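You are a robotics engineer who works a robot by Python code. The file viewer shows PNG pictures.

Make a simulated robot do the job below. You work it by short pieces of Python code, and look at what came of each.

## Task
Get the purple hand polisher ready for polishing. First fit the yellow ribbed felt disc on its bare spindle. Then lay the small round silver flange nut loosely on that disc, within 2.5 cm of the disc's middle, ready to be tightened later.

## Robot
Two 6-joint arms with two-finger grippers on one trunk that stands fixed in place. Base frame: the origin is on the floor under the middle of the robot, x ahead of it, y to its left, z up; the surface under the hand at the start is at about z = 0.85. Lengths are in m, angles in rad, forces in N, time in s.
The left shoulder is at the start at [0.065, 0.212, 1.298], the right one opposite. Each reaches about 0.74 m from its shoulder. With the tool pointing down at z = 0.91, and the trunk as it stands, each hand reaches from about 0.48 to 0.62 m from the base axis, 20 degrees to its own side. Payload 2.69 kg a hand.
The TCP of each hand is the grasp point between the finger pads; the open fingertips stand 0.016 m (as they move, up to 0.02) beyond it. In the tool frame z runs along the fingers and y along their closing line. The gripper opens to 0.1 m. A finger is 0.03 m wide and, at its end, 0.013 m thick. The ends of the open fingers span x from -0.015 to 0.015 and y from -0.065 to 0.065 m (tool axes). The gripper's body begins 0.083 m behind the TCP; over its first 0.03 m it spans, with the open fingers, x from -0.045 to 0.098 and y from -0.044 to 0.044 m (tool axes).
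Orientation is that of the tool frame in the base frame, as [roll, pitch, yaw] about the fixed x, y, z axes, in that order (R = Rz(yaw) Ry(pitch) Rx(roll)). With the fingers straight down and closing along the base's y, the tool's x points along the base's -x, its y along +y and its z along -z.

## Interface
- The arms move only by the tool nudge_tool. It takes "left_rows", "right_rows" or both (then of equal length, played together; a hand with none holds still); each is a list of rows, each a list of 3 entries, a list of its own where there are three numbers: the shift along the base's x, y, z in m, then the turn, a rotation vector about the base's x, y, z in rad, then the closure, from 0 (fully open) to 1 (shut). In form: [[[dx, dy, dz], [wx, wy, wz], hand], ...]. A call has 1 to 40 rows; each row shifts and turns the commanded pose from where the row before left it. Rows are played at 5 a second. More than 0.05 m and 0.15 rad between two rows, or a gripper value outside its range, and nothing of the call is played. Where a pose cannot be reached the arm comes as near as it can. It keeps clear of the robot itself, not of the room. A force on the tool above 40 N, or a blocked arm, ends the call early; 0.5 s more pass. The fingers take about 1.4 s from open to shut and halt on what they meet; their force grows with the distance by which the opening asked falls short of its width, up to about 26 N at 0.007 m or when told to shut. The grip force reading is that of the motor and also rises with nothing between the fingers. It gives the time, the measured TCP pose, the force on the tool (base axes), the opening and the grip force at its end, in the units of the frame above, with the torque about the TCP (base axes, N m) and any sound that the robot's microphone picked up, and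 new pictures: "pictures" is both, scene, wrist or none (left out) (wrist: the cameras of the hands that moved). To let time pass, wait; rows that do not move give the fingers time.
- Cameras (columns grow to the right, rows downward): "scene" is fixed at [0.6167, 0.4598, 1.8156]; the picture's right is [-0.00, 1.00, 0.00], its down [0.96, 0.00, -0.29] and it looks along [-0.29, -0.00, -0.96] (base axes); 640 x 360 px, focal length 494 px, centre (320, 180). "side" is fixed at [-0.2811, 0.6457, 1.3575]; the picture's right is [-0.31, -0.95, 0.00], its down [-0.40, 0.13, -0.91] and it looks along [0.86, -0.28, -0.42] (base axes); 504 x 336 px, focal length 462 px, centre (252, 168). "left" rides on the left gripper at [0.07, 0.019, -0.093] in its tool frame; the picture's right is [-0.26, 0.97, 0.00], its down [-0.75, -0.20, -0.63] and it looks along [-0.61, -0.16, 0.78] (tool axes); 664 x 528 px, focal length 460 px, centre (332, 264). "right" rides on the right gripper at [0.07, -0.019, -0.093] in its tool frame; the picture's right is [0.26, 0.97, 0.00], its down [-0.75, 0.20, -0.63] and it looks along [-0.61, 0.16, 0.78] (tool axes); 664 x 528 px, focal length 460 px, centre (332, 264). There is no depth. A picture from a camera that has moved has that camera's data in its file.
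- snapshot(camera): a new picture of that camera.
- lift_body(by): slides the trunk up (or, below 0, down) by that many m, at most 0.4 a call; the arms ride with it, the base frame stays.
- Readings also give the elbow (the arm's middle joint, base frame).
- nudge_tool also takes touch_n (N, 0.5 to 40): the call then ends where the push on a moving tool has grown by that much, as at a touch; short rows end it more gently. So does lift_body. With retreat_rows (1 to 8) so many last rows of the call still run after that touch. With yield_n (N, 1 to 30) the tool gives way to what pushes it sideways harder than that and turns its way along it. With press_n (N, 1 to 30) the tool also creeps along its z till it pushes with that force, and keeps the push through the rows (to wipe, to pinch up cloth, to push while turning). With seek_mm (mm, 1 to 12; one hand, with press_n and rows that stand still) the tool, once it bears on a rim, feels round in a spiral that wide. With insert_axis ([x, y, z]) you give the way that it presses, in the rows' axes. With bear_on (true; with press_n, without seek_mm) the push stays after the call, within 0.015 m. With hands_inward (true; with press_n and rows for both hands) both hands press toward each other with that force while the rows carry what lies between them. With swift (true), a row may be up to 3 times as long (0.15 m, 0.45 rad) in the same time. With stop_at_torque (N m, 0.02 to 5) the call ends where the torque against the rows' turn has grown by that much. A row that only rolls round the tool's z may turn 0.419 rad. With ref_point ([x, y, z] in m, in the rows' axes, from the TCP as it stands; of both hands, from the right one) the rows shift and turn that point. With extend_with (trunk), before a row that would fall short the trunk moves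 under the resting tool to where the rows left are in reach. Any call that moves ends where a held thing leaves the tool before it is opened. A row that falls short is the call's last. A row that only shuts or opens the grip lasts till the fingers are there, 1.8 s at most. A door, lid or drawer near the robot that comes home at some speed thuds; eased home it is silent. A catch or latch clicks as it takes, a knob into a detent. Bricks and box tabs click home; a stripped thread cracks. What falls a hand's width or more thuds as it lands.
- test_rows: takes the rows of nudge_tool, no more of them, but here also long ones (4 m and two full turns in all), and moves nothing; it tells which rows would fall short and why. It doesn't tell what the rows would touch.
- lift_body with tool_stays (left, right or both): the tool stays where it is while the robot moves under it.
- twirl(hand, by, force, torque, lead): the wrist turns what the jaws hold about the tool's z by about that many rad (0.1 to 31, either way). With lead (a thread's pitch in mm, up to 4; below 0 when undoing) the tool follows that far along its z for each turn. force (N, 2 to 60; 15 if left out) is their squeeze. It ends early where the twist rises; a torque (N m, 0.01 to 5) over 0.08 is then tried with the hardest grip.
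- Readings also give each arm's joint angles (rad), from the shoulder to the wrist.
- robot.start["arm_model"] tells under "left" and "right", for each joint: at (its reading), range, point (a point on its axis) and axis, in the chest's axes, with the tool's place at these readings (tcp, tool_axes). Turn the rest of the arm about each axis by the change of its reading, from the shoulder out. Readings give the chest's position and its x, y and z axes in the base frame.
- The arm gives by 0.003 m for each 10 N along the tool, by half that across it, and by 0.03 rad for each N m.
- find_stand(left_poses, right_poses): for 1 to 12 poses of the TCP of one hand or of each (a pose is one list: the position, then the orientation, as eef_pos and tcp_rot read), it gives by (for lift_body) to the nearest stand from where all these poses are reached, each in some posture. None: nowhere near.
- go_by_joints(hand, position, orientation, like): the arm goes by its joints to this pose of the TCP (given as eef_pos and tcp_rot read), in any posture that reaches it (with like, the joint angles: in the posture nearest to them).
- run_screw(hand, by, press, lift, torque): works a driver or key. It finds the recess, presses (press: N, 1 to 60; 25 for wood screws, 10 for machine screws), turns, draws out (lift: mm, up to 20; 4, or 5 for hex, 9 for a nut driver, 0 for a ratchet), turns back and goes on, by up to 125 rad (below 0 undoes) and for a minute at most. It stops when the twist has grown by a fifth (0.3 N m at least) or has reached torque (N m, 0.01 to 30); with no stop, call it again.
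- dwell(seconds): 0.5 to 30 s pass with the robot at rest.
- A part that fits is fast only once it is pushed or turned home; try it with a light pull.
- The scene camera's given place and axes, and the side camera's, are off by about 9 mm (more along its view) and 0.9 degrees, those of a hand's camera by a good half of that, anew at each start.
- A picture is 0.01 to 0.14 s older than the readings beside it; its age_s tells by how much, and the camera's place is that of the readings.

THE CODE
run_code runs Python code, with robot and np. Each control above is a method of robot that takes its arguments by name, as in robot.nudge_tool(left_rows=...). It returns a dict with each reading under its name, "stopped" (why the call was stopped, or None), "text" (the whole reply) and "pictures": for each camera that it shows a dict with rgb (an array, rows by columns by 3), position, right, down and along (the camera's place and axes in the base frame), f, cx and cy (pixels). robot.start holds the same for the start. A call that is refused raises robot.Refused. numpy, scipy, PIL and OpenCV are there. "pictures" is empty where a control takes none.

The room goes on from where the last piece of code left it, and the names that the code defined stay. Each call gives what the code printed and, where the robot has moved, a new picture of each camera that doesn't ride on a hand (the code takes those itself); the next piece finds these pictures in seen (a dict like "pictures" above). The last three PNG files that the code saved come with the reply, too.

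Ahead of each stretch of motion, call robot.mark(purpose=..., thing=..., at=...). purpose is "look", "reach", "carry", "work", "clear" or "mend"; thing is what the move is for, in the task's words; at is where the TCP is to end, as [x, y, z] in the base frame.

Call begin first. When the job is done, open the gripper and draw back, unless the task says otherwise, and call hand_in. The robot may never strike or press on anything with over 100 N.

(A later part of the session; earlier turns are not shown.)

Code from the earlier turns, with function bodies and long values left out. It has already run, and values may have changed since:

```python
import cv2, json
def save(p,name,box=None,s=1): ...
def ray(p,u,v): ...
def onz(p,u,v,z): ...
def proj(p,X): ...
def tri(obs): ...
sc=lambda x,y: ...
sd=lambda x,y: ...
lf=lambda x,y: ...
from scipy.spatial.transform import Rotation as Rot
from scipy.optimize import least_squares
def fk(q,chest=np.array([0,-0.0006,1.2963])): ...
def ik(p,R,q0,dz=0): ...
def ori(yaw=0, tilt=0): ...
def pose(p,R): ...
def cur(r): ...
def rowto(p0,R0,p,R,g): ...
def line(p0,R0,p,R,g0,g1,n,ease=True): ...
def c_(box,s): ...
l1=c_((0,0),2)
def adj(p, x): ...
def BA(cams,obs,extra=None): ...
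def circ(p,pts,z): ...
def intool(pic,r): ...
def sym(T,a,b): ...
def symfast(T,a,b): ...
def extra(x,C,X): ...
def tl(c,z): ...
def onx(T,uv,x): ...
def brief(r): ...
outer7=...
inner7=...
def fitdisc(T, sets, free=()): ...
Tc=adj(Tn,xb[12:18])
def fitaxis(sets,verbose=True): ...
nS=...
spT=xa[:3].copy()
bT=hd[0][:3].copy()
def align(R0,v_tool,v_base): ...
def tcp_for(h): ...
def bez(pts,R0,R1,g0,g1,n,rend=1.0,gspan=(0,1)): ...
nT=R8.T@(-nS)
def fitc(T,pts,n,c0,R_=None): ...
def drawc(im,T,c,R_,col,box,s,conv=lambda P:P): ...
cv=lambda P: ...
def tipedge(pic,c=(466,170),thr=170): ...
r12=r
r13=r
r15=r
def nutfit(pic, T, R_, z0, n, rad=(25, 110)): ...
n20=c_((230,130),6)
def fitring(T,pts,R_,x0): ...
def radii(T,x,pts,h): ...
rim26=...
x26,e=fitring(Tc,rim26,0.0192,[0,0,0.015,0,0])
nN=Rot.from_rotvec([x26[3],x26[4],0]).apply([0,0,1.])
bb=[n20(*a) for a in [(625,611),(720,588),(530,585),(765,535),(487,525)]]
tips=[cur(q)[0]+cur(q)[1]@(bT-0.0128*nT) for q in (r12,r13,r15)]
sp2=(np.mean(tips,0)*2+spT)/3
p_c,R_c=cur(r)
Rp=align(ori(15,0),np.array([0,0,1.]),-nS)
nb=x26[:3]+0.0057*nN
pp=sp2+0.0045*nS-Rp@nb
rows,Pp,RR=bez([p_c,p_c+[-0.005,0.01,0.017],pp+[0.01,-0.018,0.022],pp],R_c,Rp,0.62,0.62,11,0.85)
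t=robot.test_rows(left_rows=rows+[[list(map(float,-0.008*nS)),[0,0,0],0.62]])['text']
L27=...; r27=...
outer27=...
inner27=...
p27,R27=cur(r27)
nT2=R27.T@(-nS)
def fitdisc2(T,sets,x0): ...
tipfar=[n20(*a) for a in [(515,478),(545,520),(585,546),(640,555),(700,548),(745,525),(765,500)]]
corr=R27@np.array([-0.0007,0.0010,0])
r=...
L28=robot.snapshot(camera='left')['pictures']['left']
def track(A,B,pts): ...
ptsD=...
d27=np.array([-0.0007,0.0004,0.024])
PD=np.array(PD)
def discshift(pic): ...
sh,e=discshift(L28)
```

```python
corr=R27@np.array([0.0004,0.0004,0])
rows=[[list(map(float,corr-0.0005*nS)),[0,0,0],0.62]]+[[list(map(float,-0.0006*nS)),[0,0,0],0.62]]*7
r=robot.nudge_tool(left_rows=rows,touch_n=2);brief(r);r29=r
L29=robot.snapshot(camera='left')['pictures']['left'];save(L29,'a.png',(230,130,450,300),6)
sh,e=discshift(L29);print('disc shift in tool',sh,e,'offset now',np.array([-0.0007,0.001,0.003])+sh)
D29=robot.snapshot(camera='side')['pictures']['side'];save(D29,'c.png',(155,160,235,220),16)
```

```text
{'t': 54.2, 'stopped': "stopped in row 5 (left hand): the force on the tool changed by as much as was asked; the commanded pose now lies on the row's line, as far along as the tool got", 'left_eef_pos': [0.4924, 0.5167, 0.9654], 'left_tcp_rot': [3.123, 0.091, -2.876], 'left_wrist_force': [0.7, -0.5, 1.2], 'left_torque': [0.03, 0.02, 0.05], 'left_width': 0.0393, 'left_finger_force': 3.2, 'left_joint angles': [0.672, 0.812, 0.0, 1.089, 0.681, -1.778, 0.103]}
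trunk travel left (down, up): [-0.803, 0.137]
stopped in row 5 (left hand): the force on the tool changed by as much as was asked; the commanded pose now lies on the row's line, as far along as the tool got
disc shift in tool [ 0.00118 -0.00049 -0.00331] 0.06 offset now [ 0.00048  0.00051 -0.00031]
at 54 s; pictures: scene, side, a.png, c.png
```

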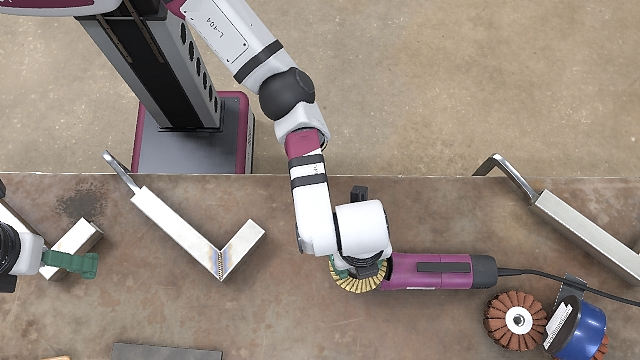

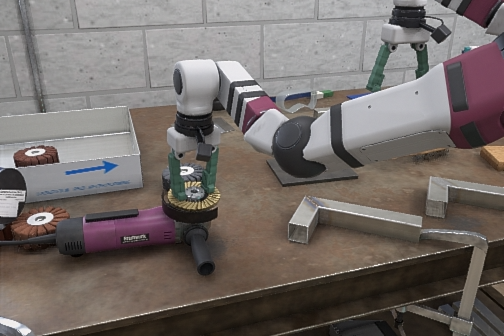

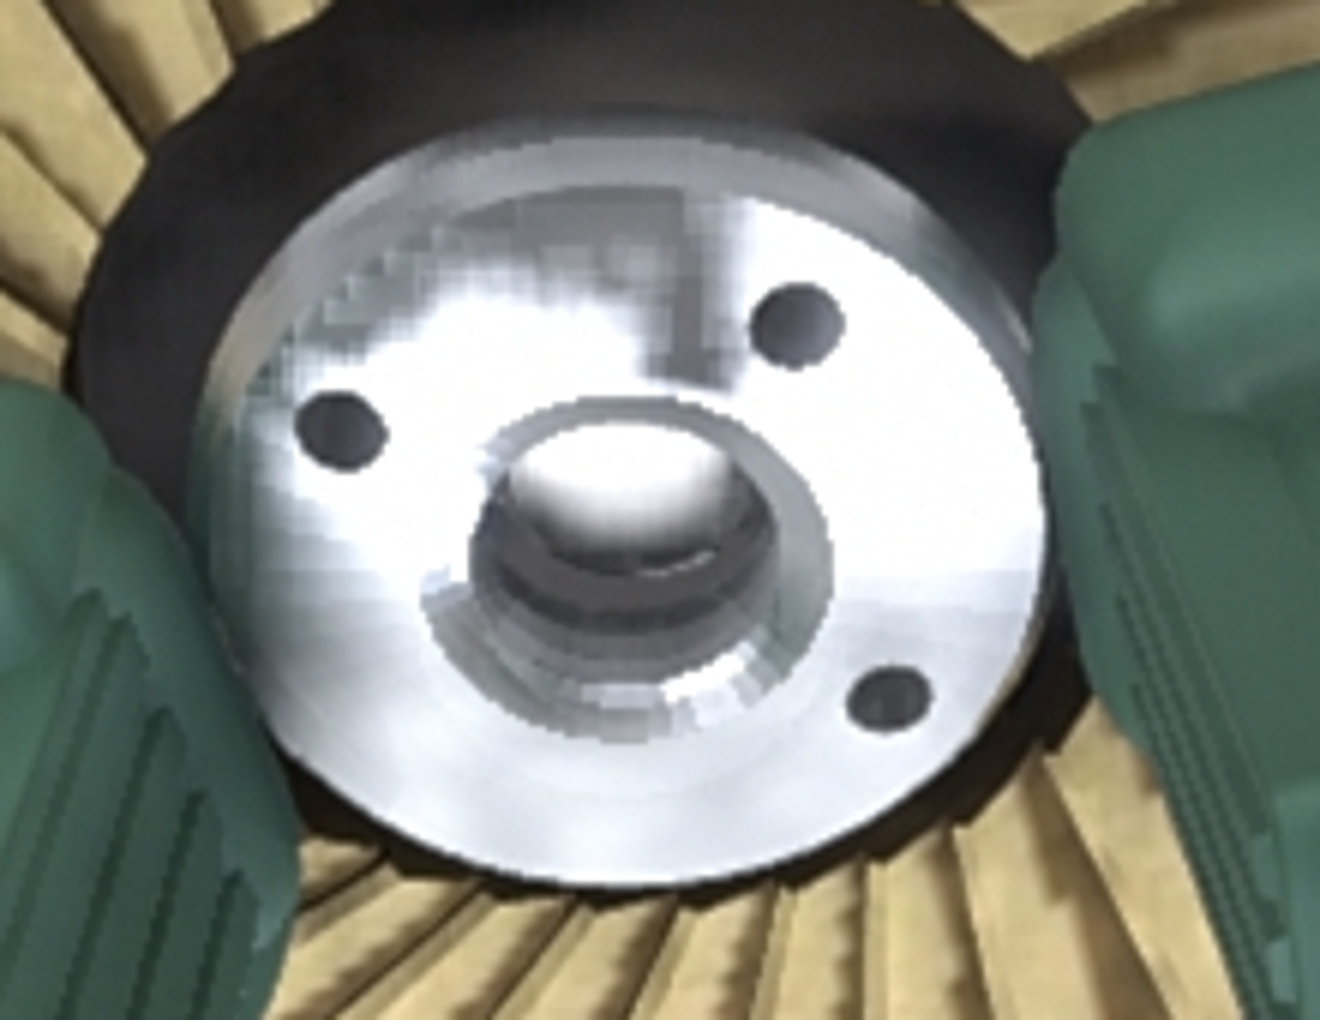

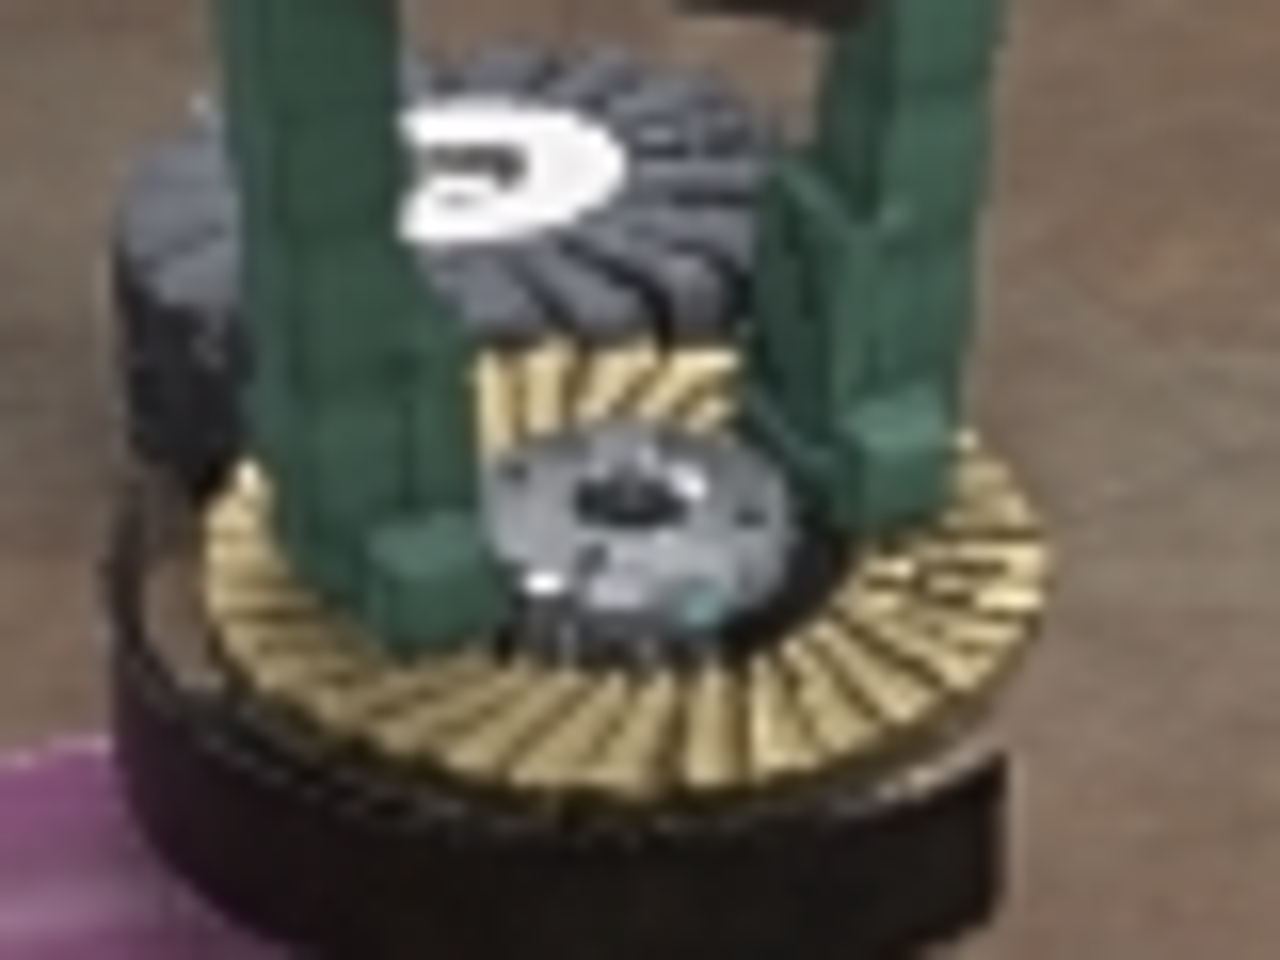

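```python
corr=R27@np.array([0.0006,0.0006,0])
r=robot.nudge_tool(left_rows=[[list(map(float,corr+0.0006*nS)),[0,0,0],0.62],[[0,0,0],[0,0,0],0.62]]);brief(r);r30=r
L30=robot.snapshot(camera='left')['pictures']['left'];save(L30,'a.png',(230,130,450,300),6)
sh,e=discshift(L30);print('disc shift in tool',sh,e,'offset now',np.array([-0.0007,0.001,0.003])+sh)
```

```text
{'t': 54.8, 'stopped': None, 'left_eef_pos': [0.4918, 0.5174, 0.966], 'left_tcp_rot': [3.123, 0.091, -2.876], 'left_wrist_force': [0.3, -0.3, -0.6], 'left_torque': [-0.01, 0.03, 0.02], 'left_width': 0.0393, 'left_finger_force': 3.4, 'left_joint angles': [0.661, 0.819, 0.0, 1.108, 0.689, -1.785, 0.112]}
trunk travel left (down, up): [-0.803, 0.137]
disc shift in tool [-0.00069 -0.00161 -0.00286] 0.09 offset now [-0.00139 -0.00061  0.00014]
at 55 s; pictures: scene, side, a.png
```

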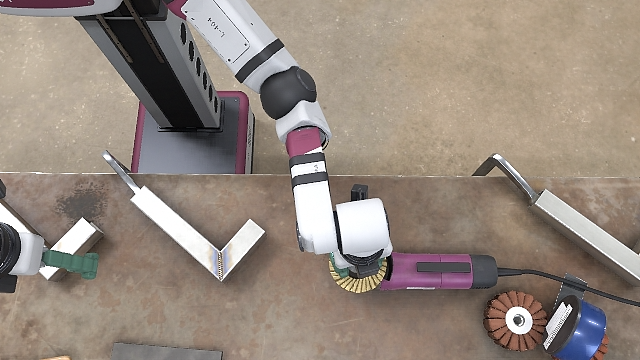

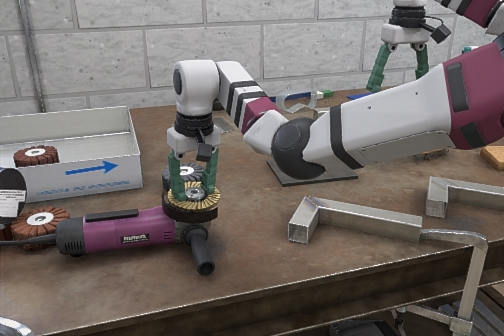

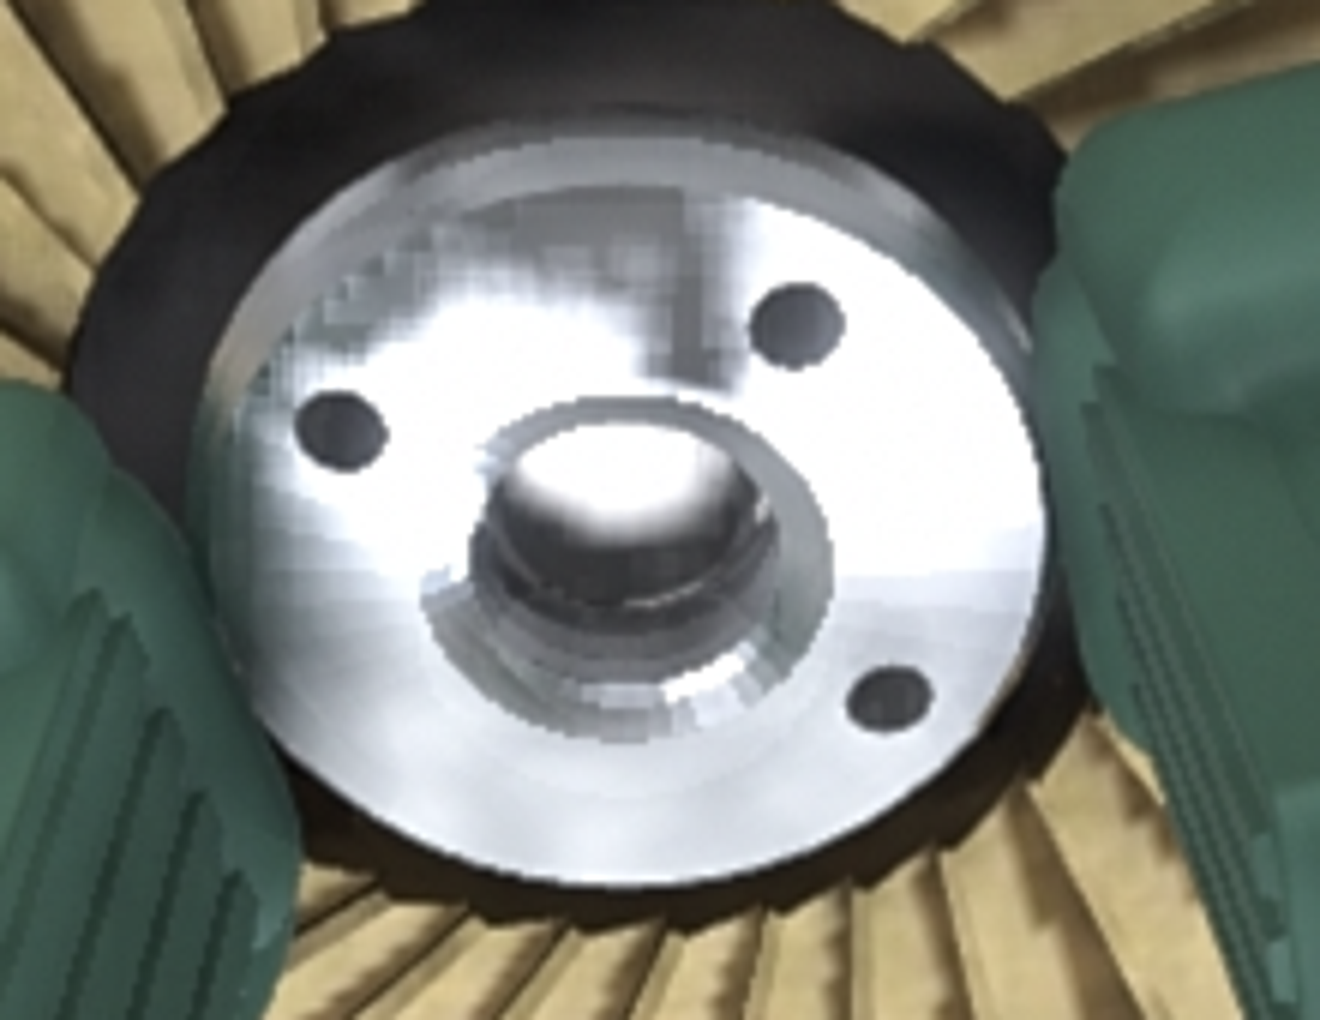

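```python
corr=R27@np.array([-0.0003,-0.0003,0])
r=robot.nudge_tool(left_rows=[[list(map(float,corr-0.0007*nS)),[0,0,0],0.62],[[0,0,0],[0,0,0],0.62],[[0,0,0],[0,0,0],0.62]]);brief(r);r31=r
L31=robot.snapshot(camera='left')['pictures']['left'];save(L31,'a.png',(230,130,450,300),6)
sh,e=discshift(L31);print('disc shift in tool',sh,e,'offset now',np.array([-0.0007,0.001,0.003])+sh)
```

```text
{'t': 55.7, 'stopped': None, 'left_eef_pos': [0.4921, 0.5167, 0.9647], 'left_tcp_rot': [3.123, 0.093, -2.878], 'left_wrist_force': [0.7, 0.2, -0.2], 'left_torque': [-0.01, -0.04, -0.01], 'left_width': 0.0393, 'left_finger_force': 3.2, 'left_joint angles': [0.663, 0.815, 0.0, 1.105, 0.686, -1.782, 0.11]}
trunk travel left (down, up): [-0.803, 0.137]
disc shift in tool [ 0.00026 -0.00026 -0.00309] 0.13 offset now [-4.4e-04  7.4e-04 -9.0e-05]
at 56 s; pictures: scene, side, a.png
```

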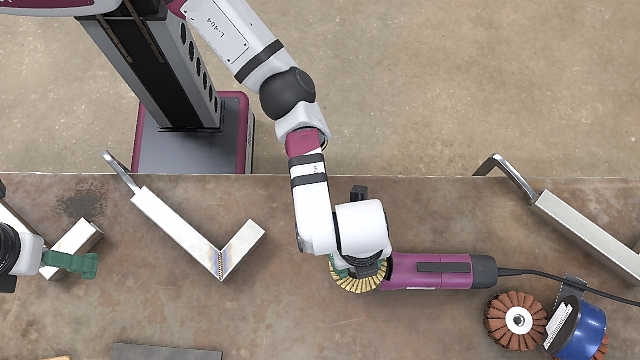

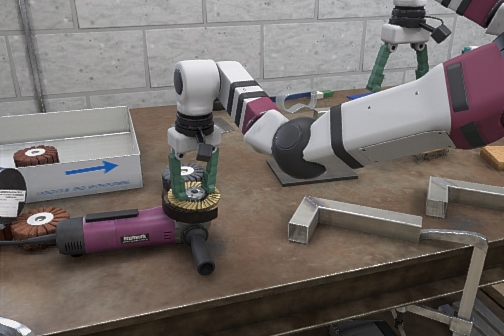

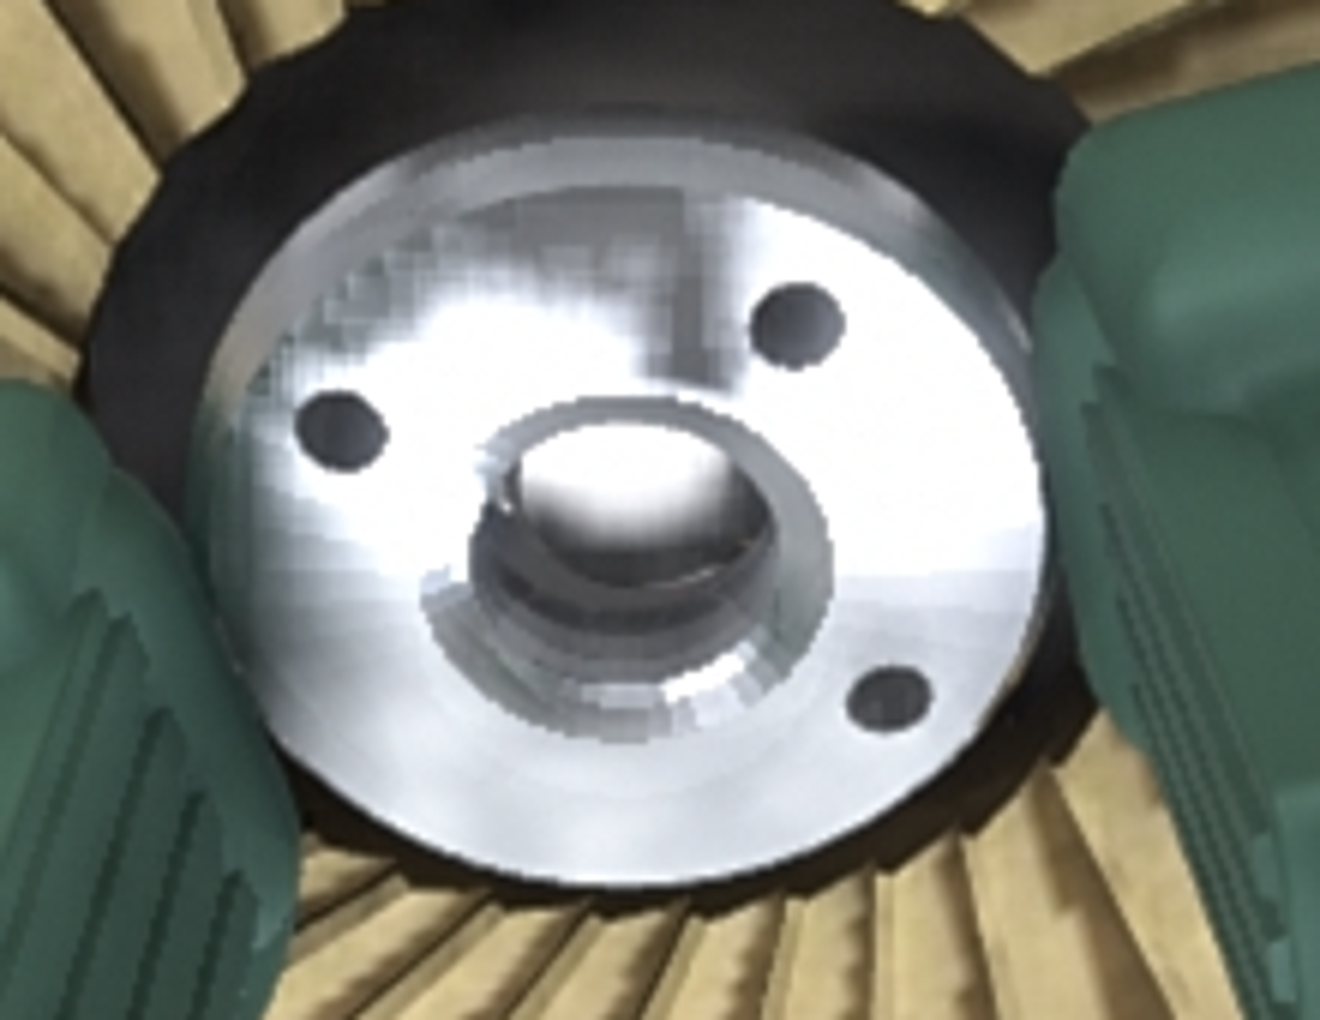

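```python
corr=R27@np.array([-0.0001,0.0004,0])
r=robot.nudge_tool(left_rows=[[list(map(float,corr)),[0,0,0],0.62],[[0,0,0],[0,0,0],0.62]]);brief(r);r32=r
L32=robot.snapshot(camera='left')['pictures']['left']
sh,e=discshift(L32);off=np.array([-0.0007,0.001,0.003])+sh;print('offset now',off)
save(L32,'b.png',(230,130,450,300),6)
if np.hypot(off[0]-0.0002,off[1])<0.0009:
    robot.mark(purpose='clear',thing='silver flange nut',at=list(map(float,cur(r)[0])))
    r=robot.nudge_tool(left_rows=[[[0,0,0],[0,0,0],0.56],[[0,0,0],[0,0,0],0.56],[[0,0,0],[0,0,0],0.56]]);brief(r);r33=r
    L33=robot.snapshot(camera='left')['pictures']['left'];save(L33,'a.png',(230,110,450,300),6)
    D33=robot.snapshot(camera='side')['pictures']['side'];save(D33,'c.png',(155,160,235,220),16)
```

```text
{'t': 56.2, 'stopped': None, 'left_eef_pos': [0.492, 0.5167, 0.9647], 'left_tcp_rot': [3.123, 0.091, -2.876], 'left_wrist_force': [-0.8, 0.2, -0.1], 'left_torque': [-0.03, -0.01, 0.0], 'left_width': 0.0393, 'left_finger_force': 3.2, 'left_joint angles': [0.663, 0.815, 0.0, 1.105, 0.686, -1.784, 0.11]}
trunk travel left (down, up): [-0.803, 0.137]
offset now [-0.00082  0.00059 -0.00017]
at 56 s; pictures: scene, side, b.png
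```

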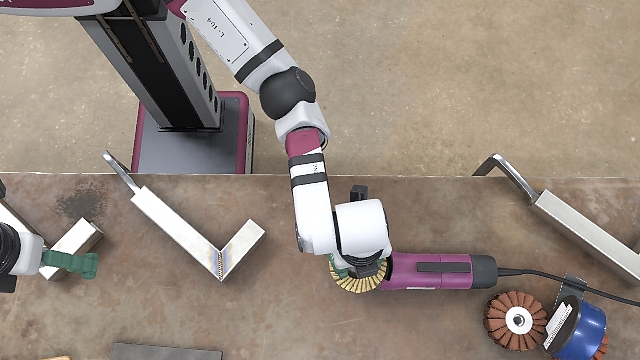

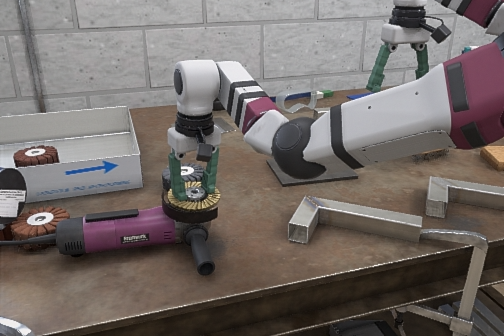

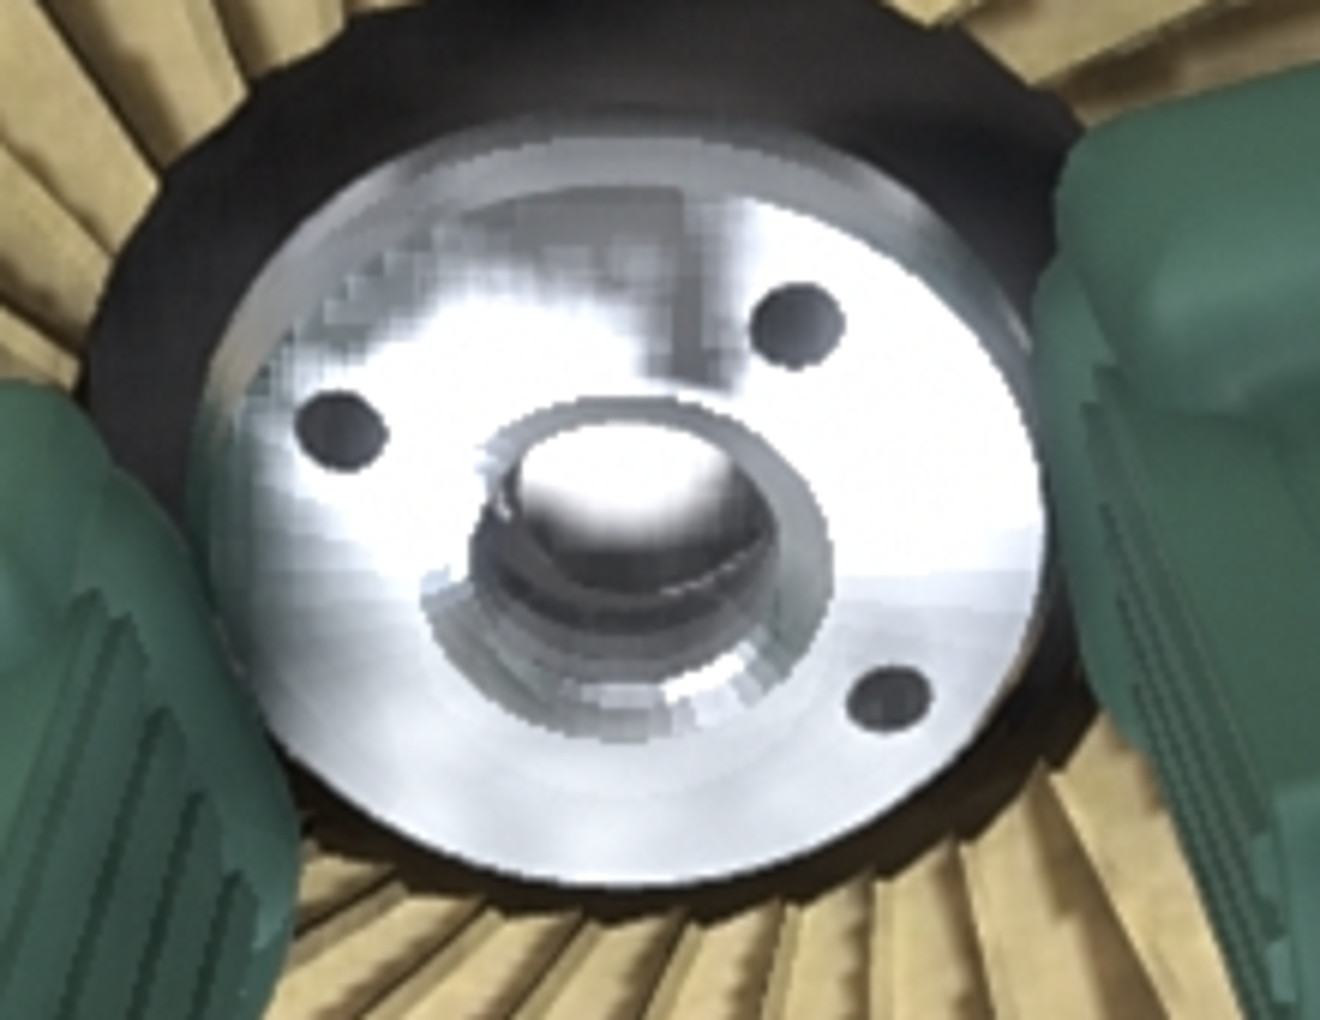

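```python
corr=R27@np.array([-0.0005,0.0004,0])
robot.mark(purpose='carry',thing='silver flange nut',at=list(map(float,cur(r)[0]+corr)))
r=robot.nudge_tool(left_rows=[[list(map(float,corr)),[0,0,0],0.62],[[0,0,0],[0,0,0],0.62],[[0,0,0],[0,0,0],0.56],[[0,0,0],[0,0,0],0.56],[[0,0,0],[0,0,0],0.56]]);brief(r);r33=r
L33=robot.snapshot(camera='left')['pictures']['left'];save(L33,'a.png',(230,110,450,300),6)
sh,e=discshift(L33);print('offset',np.array([-0.0007,0.001,0.003])+sh)
D33=robot.snapshot(camera='side')['pictures']['side'];save(D33,'c.png',(155,160,235,220),16)
```

```text
{'t': 57.7, 'stopped': None, 'left_eef_pos': [0.4929, 0.517, 0.9665], 'left_tcp_rot': [3.123, 0.091, -2.876], 'left_wrist_force': [0.3, 0.2, -0.9], 'left_torque': [0.03, -0.01, 0.0], 'left_width': 0.0435, 'left_finger_force': 0.0, 'left_joint angles': [0.668, 0.815, 0.0, 1.096, 0.686, -1.78, 0.106]}
trunk travel left (down, up): [-0.803, 0.137]
offset [-2.1e-04  1.4e-04  5.0e-05]
at 58 s; pictures: scene, side, a.png, c.png
```

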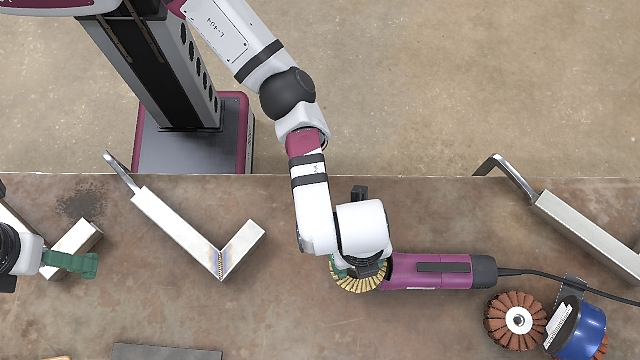

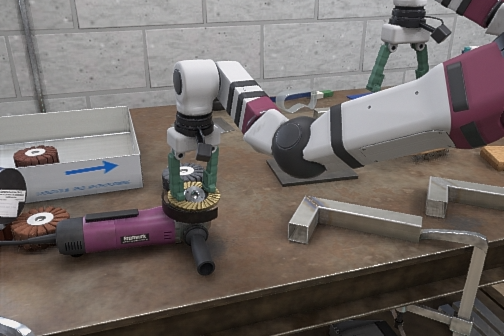

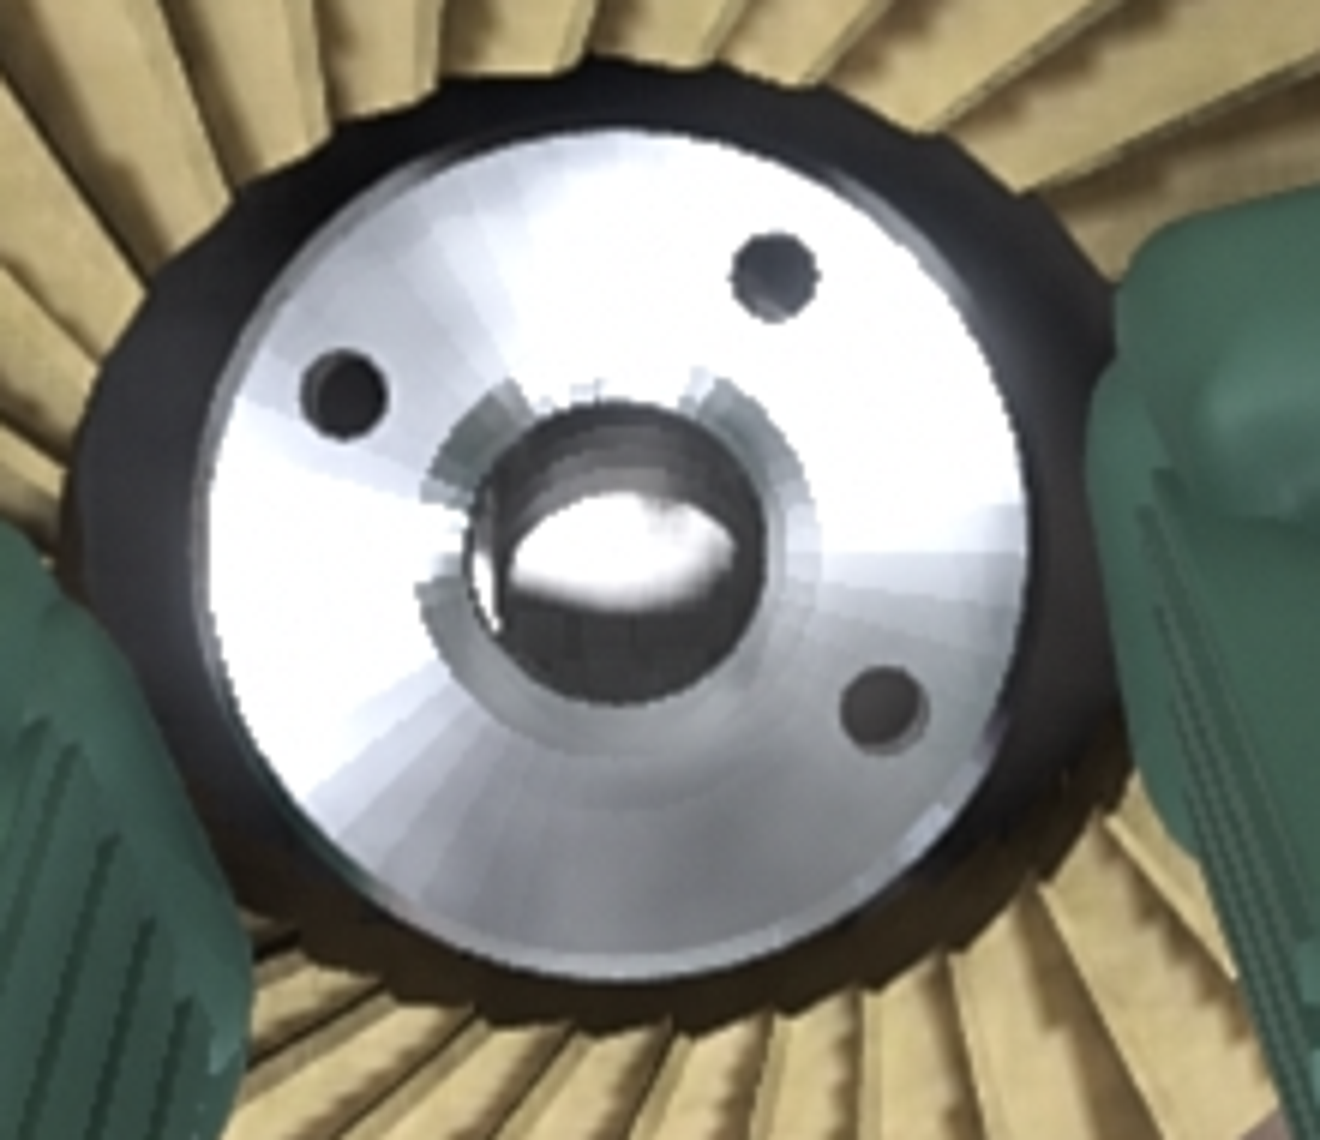

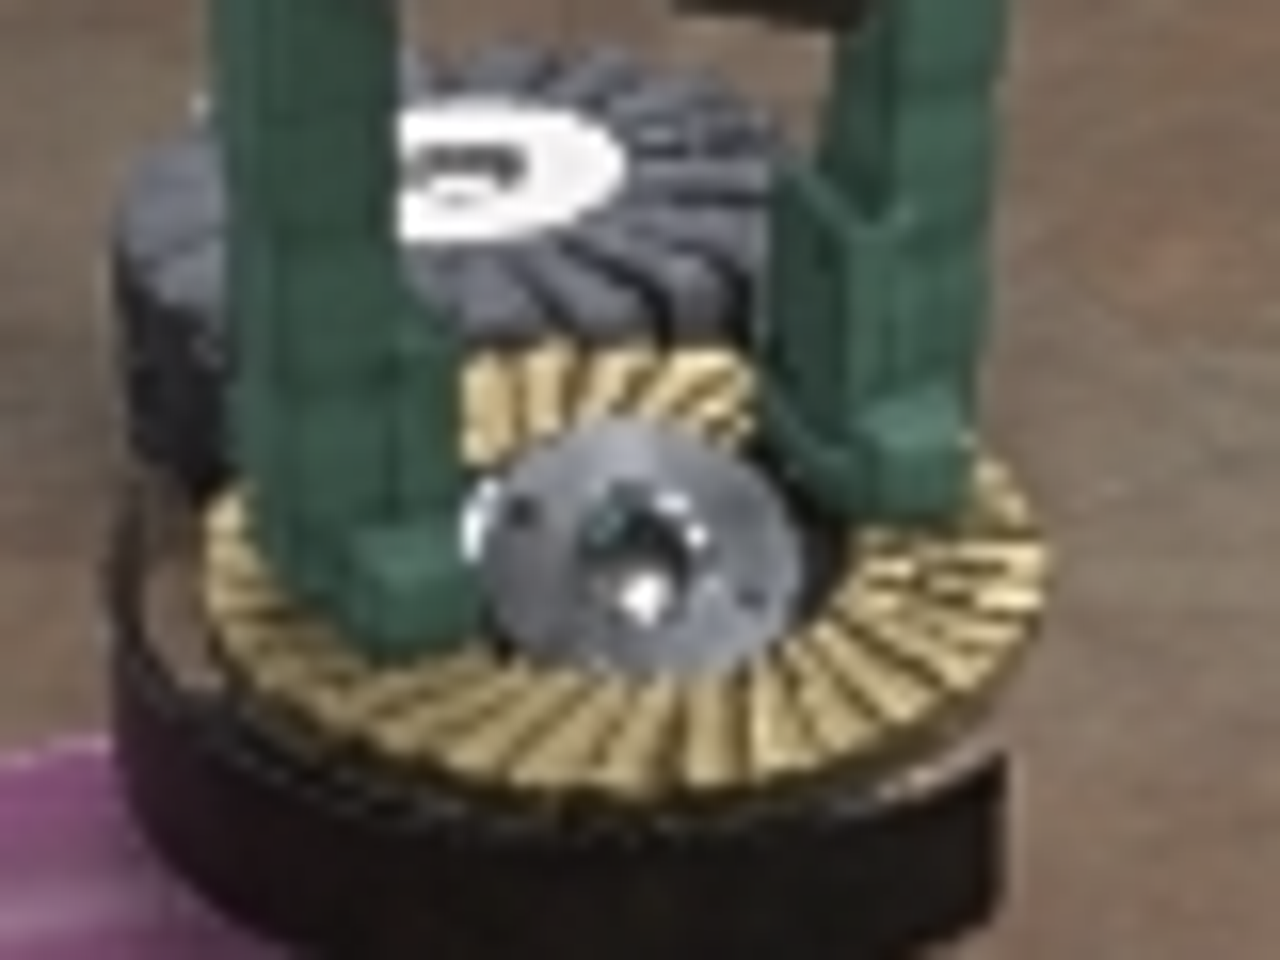

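```python
n33=c_((230,110),6)
rim33=[n33(*a) for a in [(620,131),(760,152),(880,225),(970,330),(1020,460),(1024,580),(985,720),(900,840),(780,920),(620,955),(470,925),(340,845),(250,720),(210,580),(215,440),(270,305),(370,205),(490,147)]]
x33,e=fitring(Tc,rim33,0.0192,[0,0,0.02,0,-0.5]);print(np.round(x33,4),e)
x33b,e=fitring(Tc,rim33,0.0192,[0,0,0.02,0,-0.8]);print(np.round(x33b,4),e)
# pin holes and bore: full pose from the held state
holes26=[n20(797,325),n20(342,430),n20(889,698)];holes33=[n33(775,277),n33(345,393),n33(883,709)]
def onpl(a,x):
    n=Rot.from_rotvec([x[3],x[4],0]).apply([0,0,1.]);o,d=ray(Tc,*a);return o+d*((x[:3]-o)@n)/(d@n)
H=np.array([onpl(a,x26)-x26[:3] for a in holes26]);H=Rot.from_rotvec([x26[3],x26[4],0]).inv().apply(H)
bore33=[n33(*a) for a in [(615,401),(720,440),(766,550),(730,660),(620,706),(520,665),(468,560),(510,445)]]
def nutpose(rim,holes,bore,x0):
    def f(x):
        Rm=Rot.from_rotvec(x[3:]).as_matrix();n=Rm[:,2];res=[]
        for pts,R_,h in((rim,0.0192,0),(bore,0.0071,0.0017)):
            c=x[:3]+h*n
            for a in pts:
                o,d=ray(Tc,*a);P=o+d*((c-o)@n)/(d@n);res.append((np.linalg.norm(P-c)-R_)*1e3)
        for Hh,a in zip(H,holes):res+=list((proj(Tc,x[:3]+Rm@Hh)-a)*0.3)
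        return np.array(res)
    s=least_squares(f,x0,x_scale=0.01);return s.x,np.std(s.fun)
xn,e=nutpose(rim33,holes33,bore33,[0,0,0.02,0,-0.5,0]);print(np.round(xn,4),e)
Rm=Rot.from_rotvec(xn[3:]).as_matrix();print('tilt',np.degrees(np.arccos(Rm[2,2])),'normal',Rm[:,2])
dtop=d27+sh;print('disc top centre',dtop)
for name,R_,h in(('rim bottom',0.0205,0.0055),('rim bottom7',0.0205,0.007),('bore bottom',0.0072,0.007),('bore top',0.0072,0.0017)):
    Pn=np.array([xn[:3]+Rm@[R_*np.cos(a),R_*np.sin(a),h] for a in np.linspace(0,2*np.pi,72)])-dtop
    i=np.argmax(Pn[:,2]);j=np.argmin(Pn[:,2]);print(name,'low',np.round(Pn[i]*1e3,1),'high',np.round(Pn[j]*1e3,1))
```

```text
[ 4.500e-03 -3.000e-04  1.870e-02  2.870e-02 -4.327e-01] 0.09505569854654587
[ 4.900e-03  3.000e-04  1.900e-02  2.429e-01 -6.124e-01] 0.09638230064137197
[ 4.300e-03 -1.000e-04  1.910e-02  1.115e-01 -4.424e-01 -7.300e-03] 0.13417014666636282
tilt 26.137115171440307 normal [-0.42756334 -0.10605739  0.8977424 ]
disc top centre [-0.00021 -0.00046  0.02105]
rim bottom low [19.9  4.5 12. ] high [-15.9  -4.1  -6.1]
rim bottom7 low [19.3  4.4 13.3] high [-16.5  -4.2  -4.7]
bore bottom low [7.7 1.3 7.5] high [-4.8 -1.7  1.1]
bore top low [10.   1.9  2.7] high [-2.6 -1.2 -3.6]
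at 58 s; pictures: none, as the robot has not moved
```

```python
p33,R33=cur(r33)
A=np.mean([cur(q)[0] for q in (r29,r31,r32,r33)],0)+R33@dtop   # disc top centre, base frame
Rq=R33@Rot.from_euler('y',-5,degrees=True).as_matrix()
tipT=np.array([0,0,0.0185])
rel=lambda x,y,z:R33@(dtop+[x,y,z])-Rq@tipT
d=rel(-0.004,0,-0.0135);print(d)
w=Rot.from_matrix(Rq@R33.T).as_rotvec()
up=0.0135*nS
robot.mark(purpose='mend',thing='silver flange nut: lay it flat over the spindle',at=list(map(float,p33+rel(-0.004,0,-0.006))))
rows=[[list(map(float,up*0.4)),[0,0,0],0.56],[list(map(float,up*0.6)),list(map(float,w*0.3)),0.56],[list(map(float,(d-up)*0.5)),list(map(float,w*0.4)),0.72],[list(map(float,(d-up)*0.5)),list(map(float,w*0.3)),0.9]]
print(robot.test_rows(left_rows=rows)['text'])
r=robot.nudge_tool(left_rows=rows);brief(r);r34=r
L34=robot.snapshot(camera='left')['pictures']['left'];save(L34,'a.png',(150,0,530,340),3.5)
D34=robot.snapshot(camera='side')['pictures']['side'];save(D34,'c.png',(155,160,235,220),16)
```

```text
[ 0.00171688 -0.00021923  0.01106025]
every row is in reach
{'t': 59.0, 'stopped': None, 'left_eef_pos': [0.4944, 0.5173, 0.9757], 'left_tcp_rot': [3.123, 0.176, -2.876], 'left_wrist_force': [0.4, -0.6, -0.5], 'left_torque': [-0.03, -0.01, 0.0], 'left_width': 0.0096, 'left_finger_force': 0.1, 'left_joint angles': [0.588, 0.855, 0.0, 1.258, 0.744, -1.751, 0.185]}
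trunk travel left (down, up): [-0.803, 0.137]
at 59 s; pictures: scene, side, a.png, c.png
```

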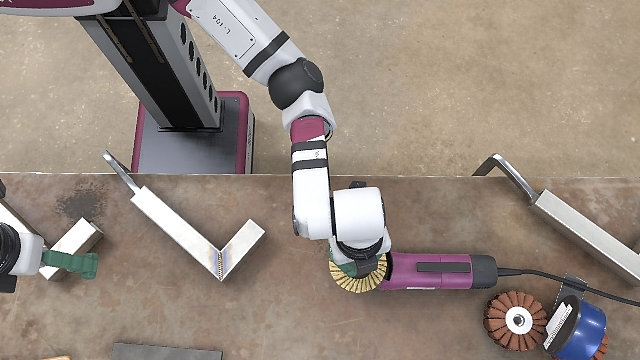

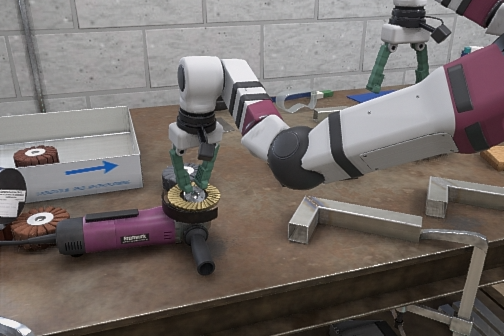

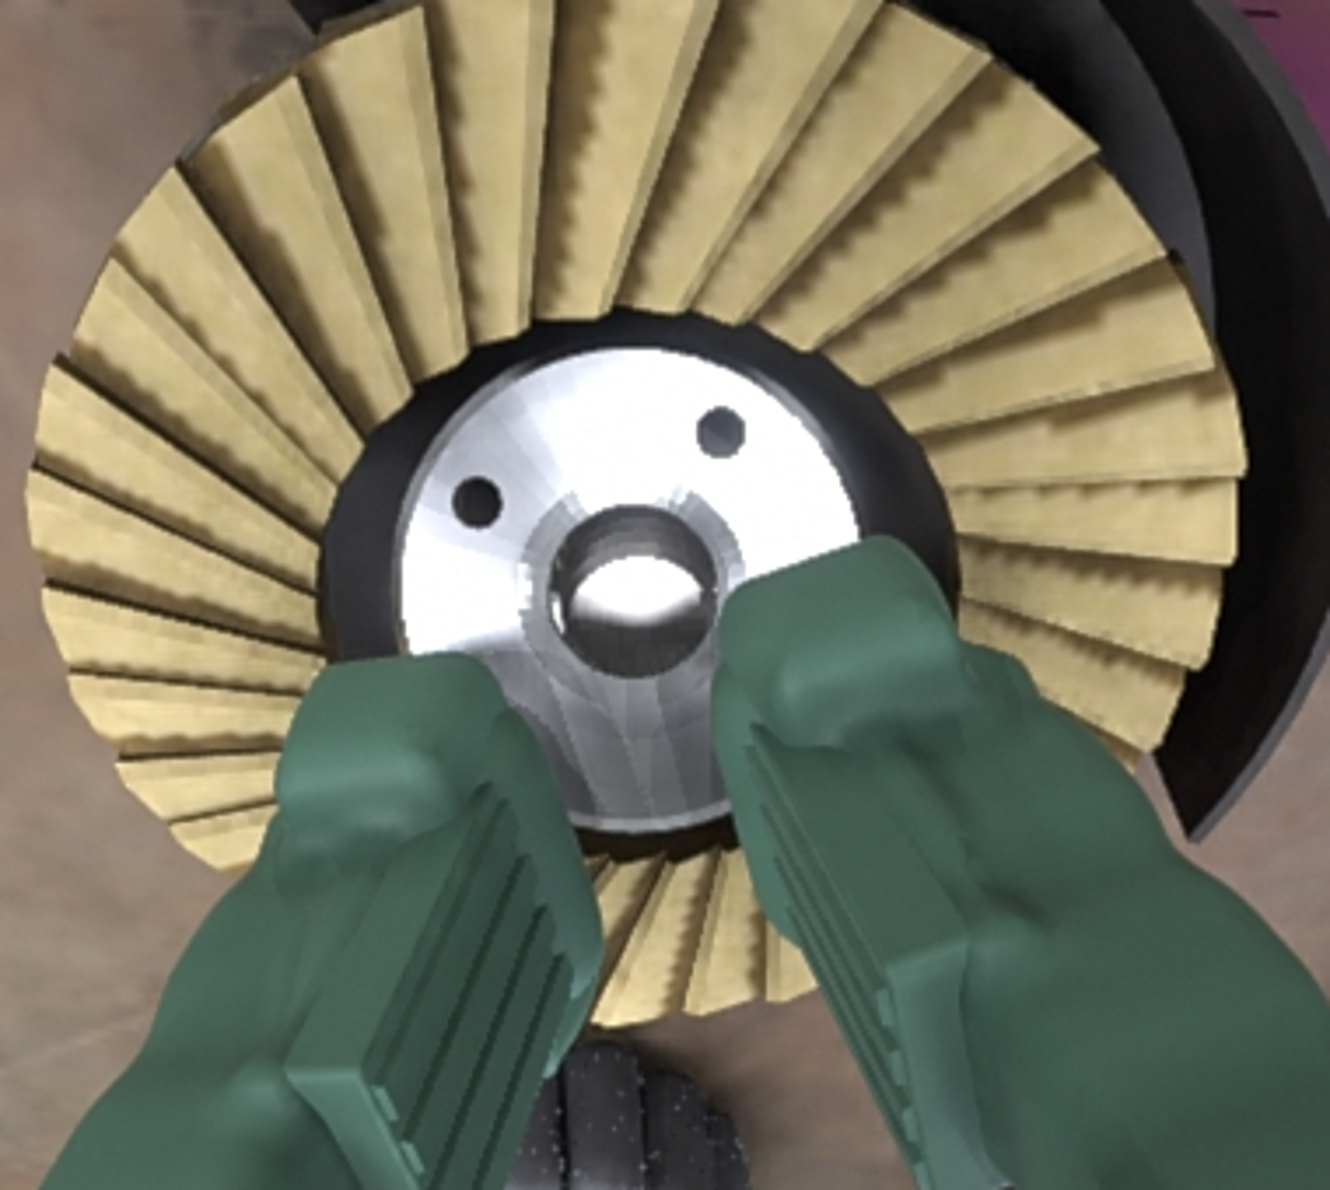

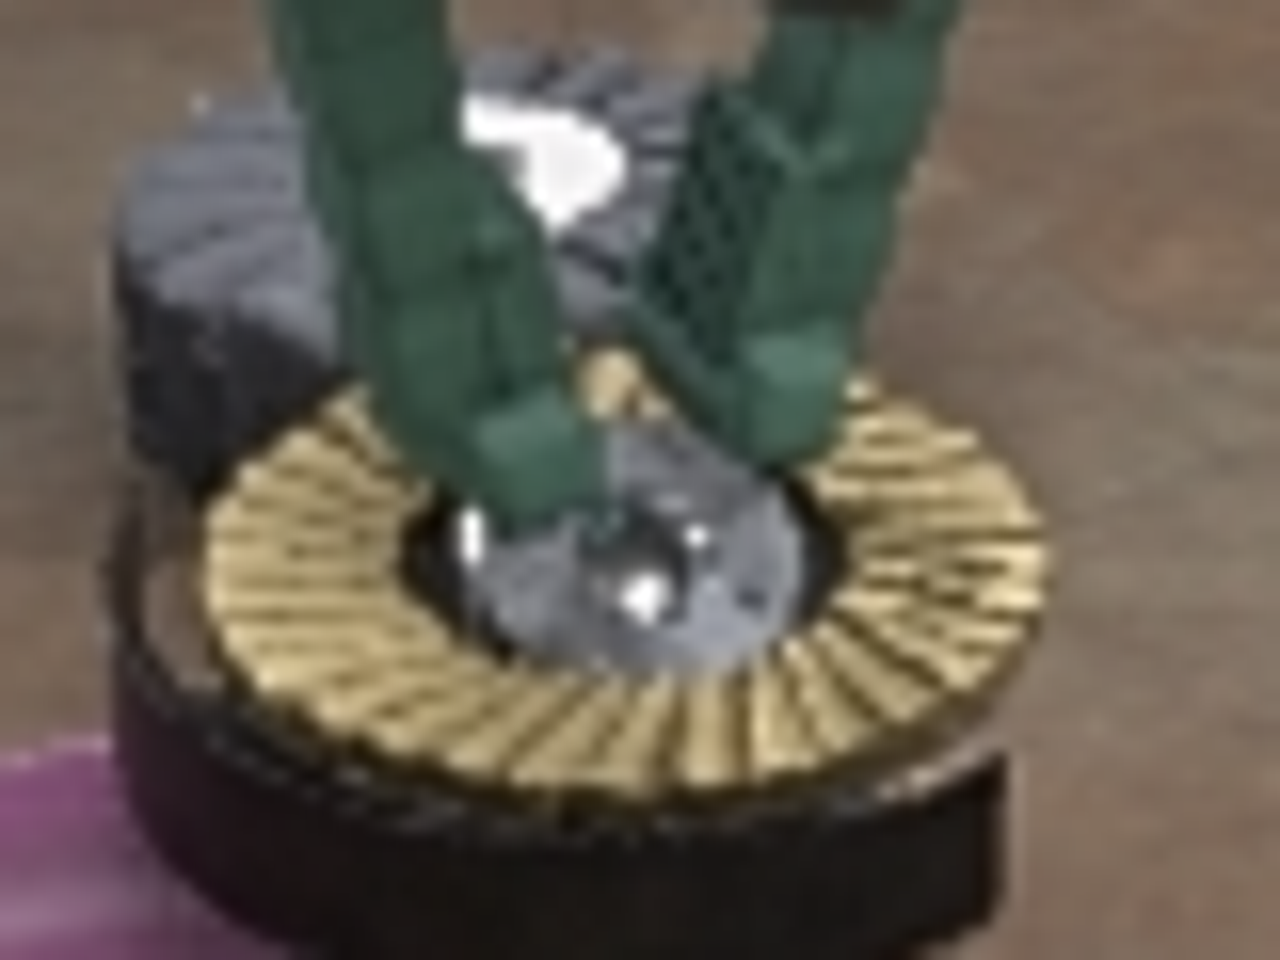

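```python
m=c_((150,0),3.5)
outer34=[m(*a) for a in [(422,7),(297,75),(177,165),(112,258),(54,360),(30,468),(44,588),(70,677),(118,763),(170,827),(590,1022),(686,1012),(767,1000),(1146,755),(1202,670),(1233,563),(1245,475),(1212,370),(1176,255),(1098,148),(990,50)]]
inner34=[m(*a) for a in [(322,558),(337,490),(365,442),(415,388),(470,348),(532,320),(615,305),(695,312),(752,322),(820,350),(872,386),(915,436),(948,487),(960,535),(722,848),(668,858)]]
d34,e=fitdisc2(Tc,[(outer34,0.0498,0),(inner34,0.0275,0)],[0.004,0,0.031,0,0.08]);print(d34,e)
p34,R34=cur(r34)
print('fingertip mid in disc frame (R33 axes)',R33.T@R34@(tipT-d34[:3]))
```

```text
[0.0053 0.0004 0.0313 0.0088 0.0996] 0.35
fingertip mid in disc frame (R33 axes) [-0.00419499 -0.00039249 -0.01320371]
at 59 s; pictures: none, as the robot has not moved
```

```python
mv=lambda x,y,z:[list(map(float,R33@np.array([x,y,z])*1e-3)),[0,0,0],0.9]
rows=[mv(1.2,0.3,2.8)]+[mv(-1.2,0,0.9)]*4+[mv(-0.6,0,0.6)]*4+[mv(0,0,0)]
r=robot.nudge_tool(left_rows=rows,touch_n=3);brief(r);r35=r
L35=robot.snapshot(camera='left')['pictures']['left'];save(L35,'a.png',(150,0,530,340),3.5)
D35=robot.snapshot(camera='side')['pictures']['side'];save(D35,'c.png',(155,160,235,220),16)
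print(R33.T@(cur(r)[0]-p34))
```

```text
{'t': 61.5, 'stopped': "stopped in row 10 (left hand): the force on the tool changed by as much as was asked; the commanded pose now lies on the row's line, as far along as the tool got", 'left_eef_pos': [0.5005, 0.5215, 0.9702], 'left_tcp_rot': [3.123, 0.176, -2.878], 'left_wrist_force': [0.6, -0.2, 1.6], 'left_torque': [-0.02, 0.01, 0.01], 'left_width': 0.0096, 'left_finger_force': 0.2, 'left_joint angles': [0.62, 0.836, 0.0, 1.178, 0.712, -1.717, 0.143]}
trunk travel left (down, up): [-0.803, 0.137]
stopped in row 10 (left hand): the force on the tool changed by as much as was asked; the commanded pose now lies on the row's line, as far along as the tool got
[-0.00645981  0.00233754  0.00615685]
at 62 s; pictures: scene, side, a.png, c.png
```

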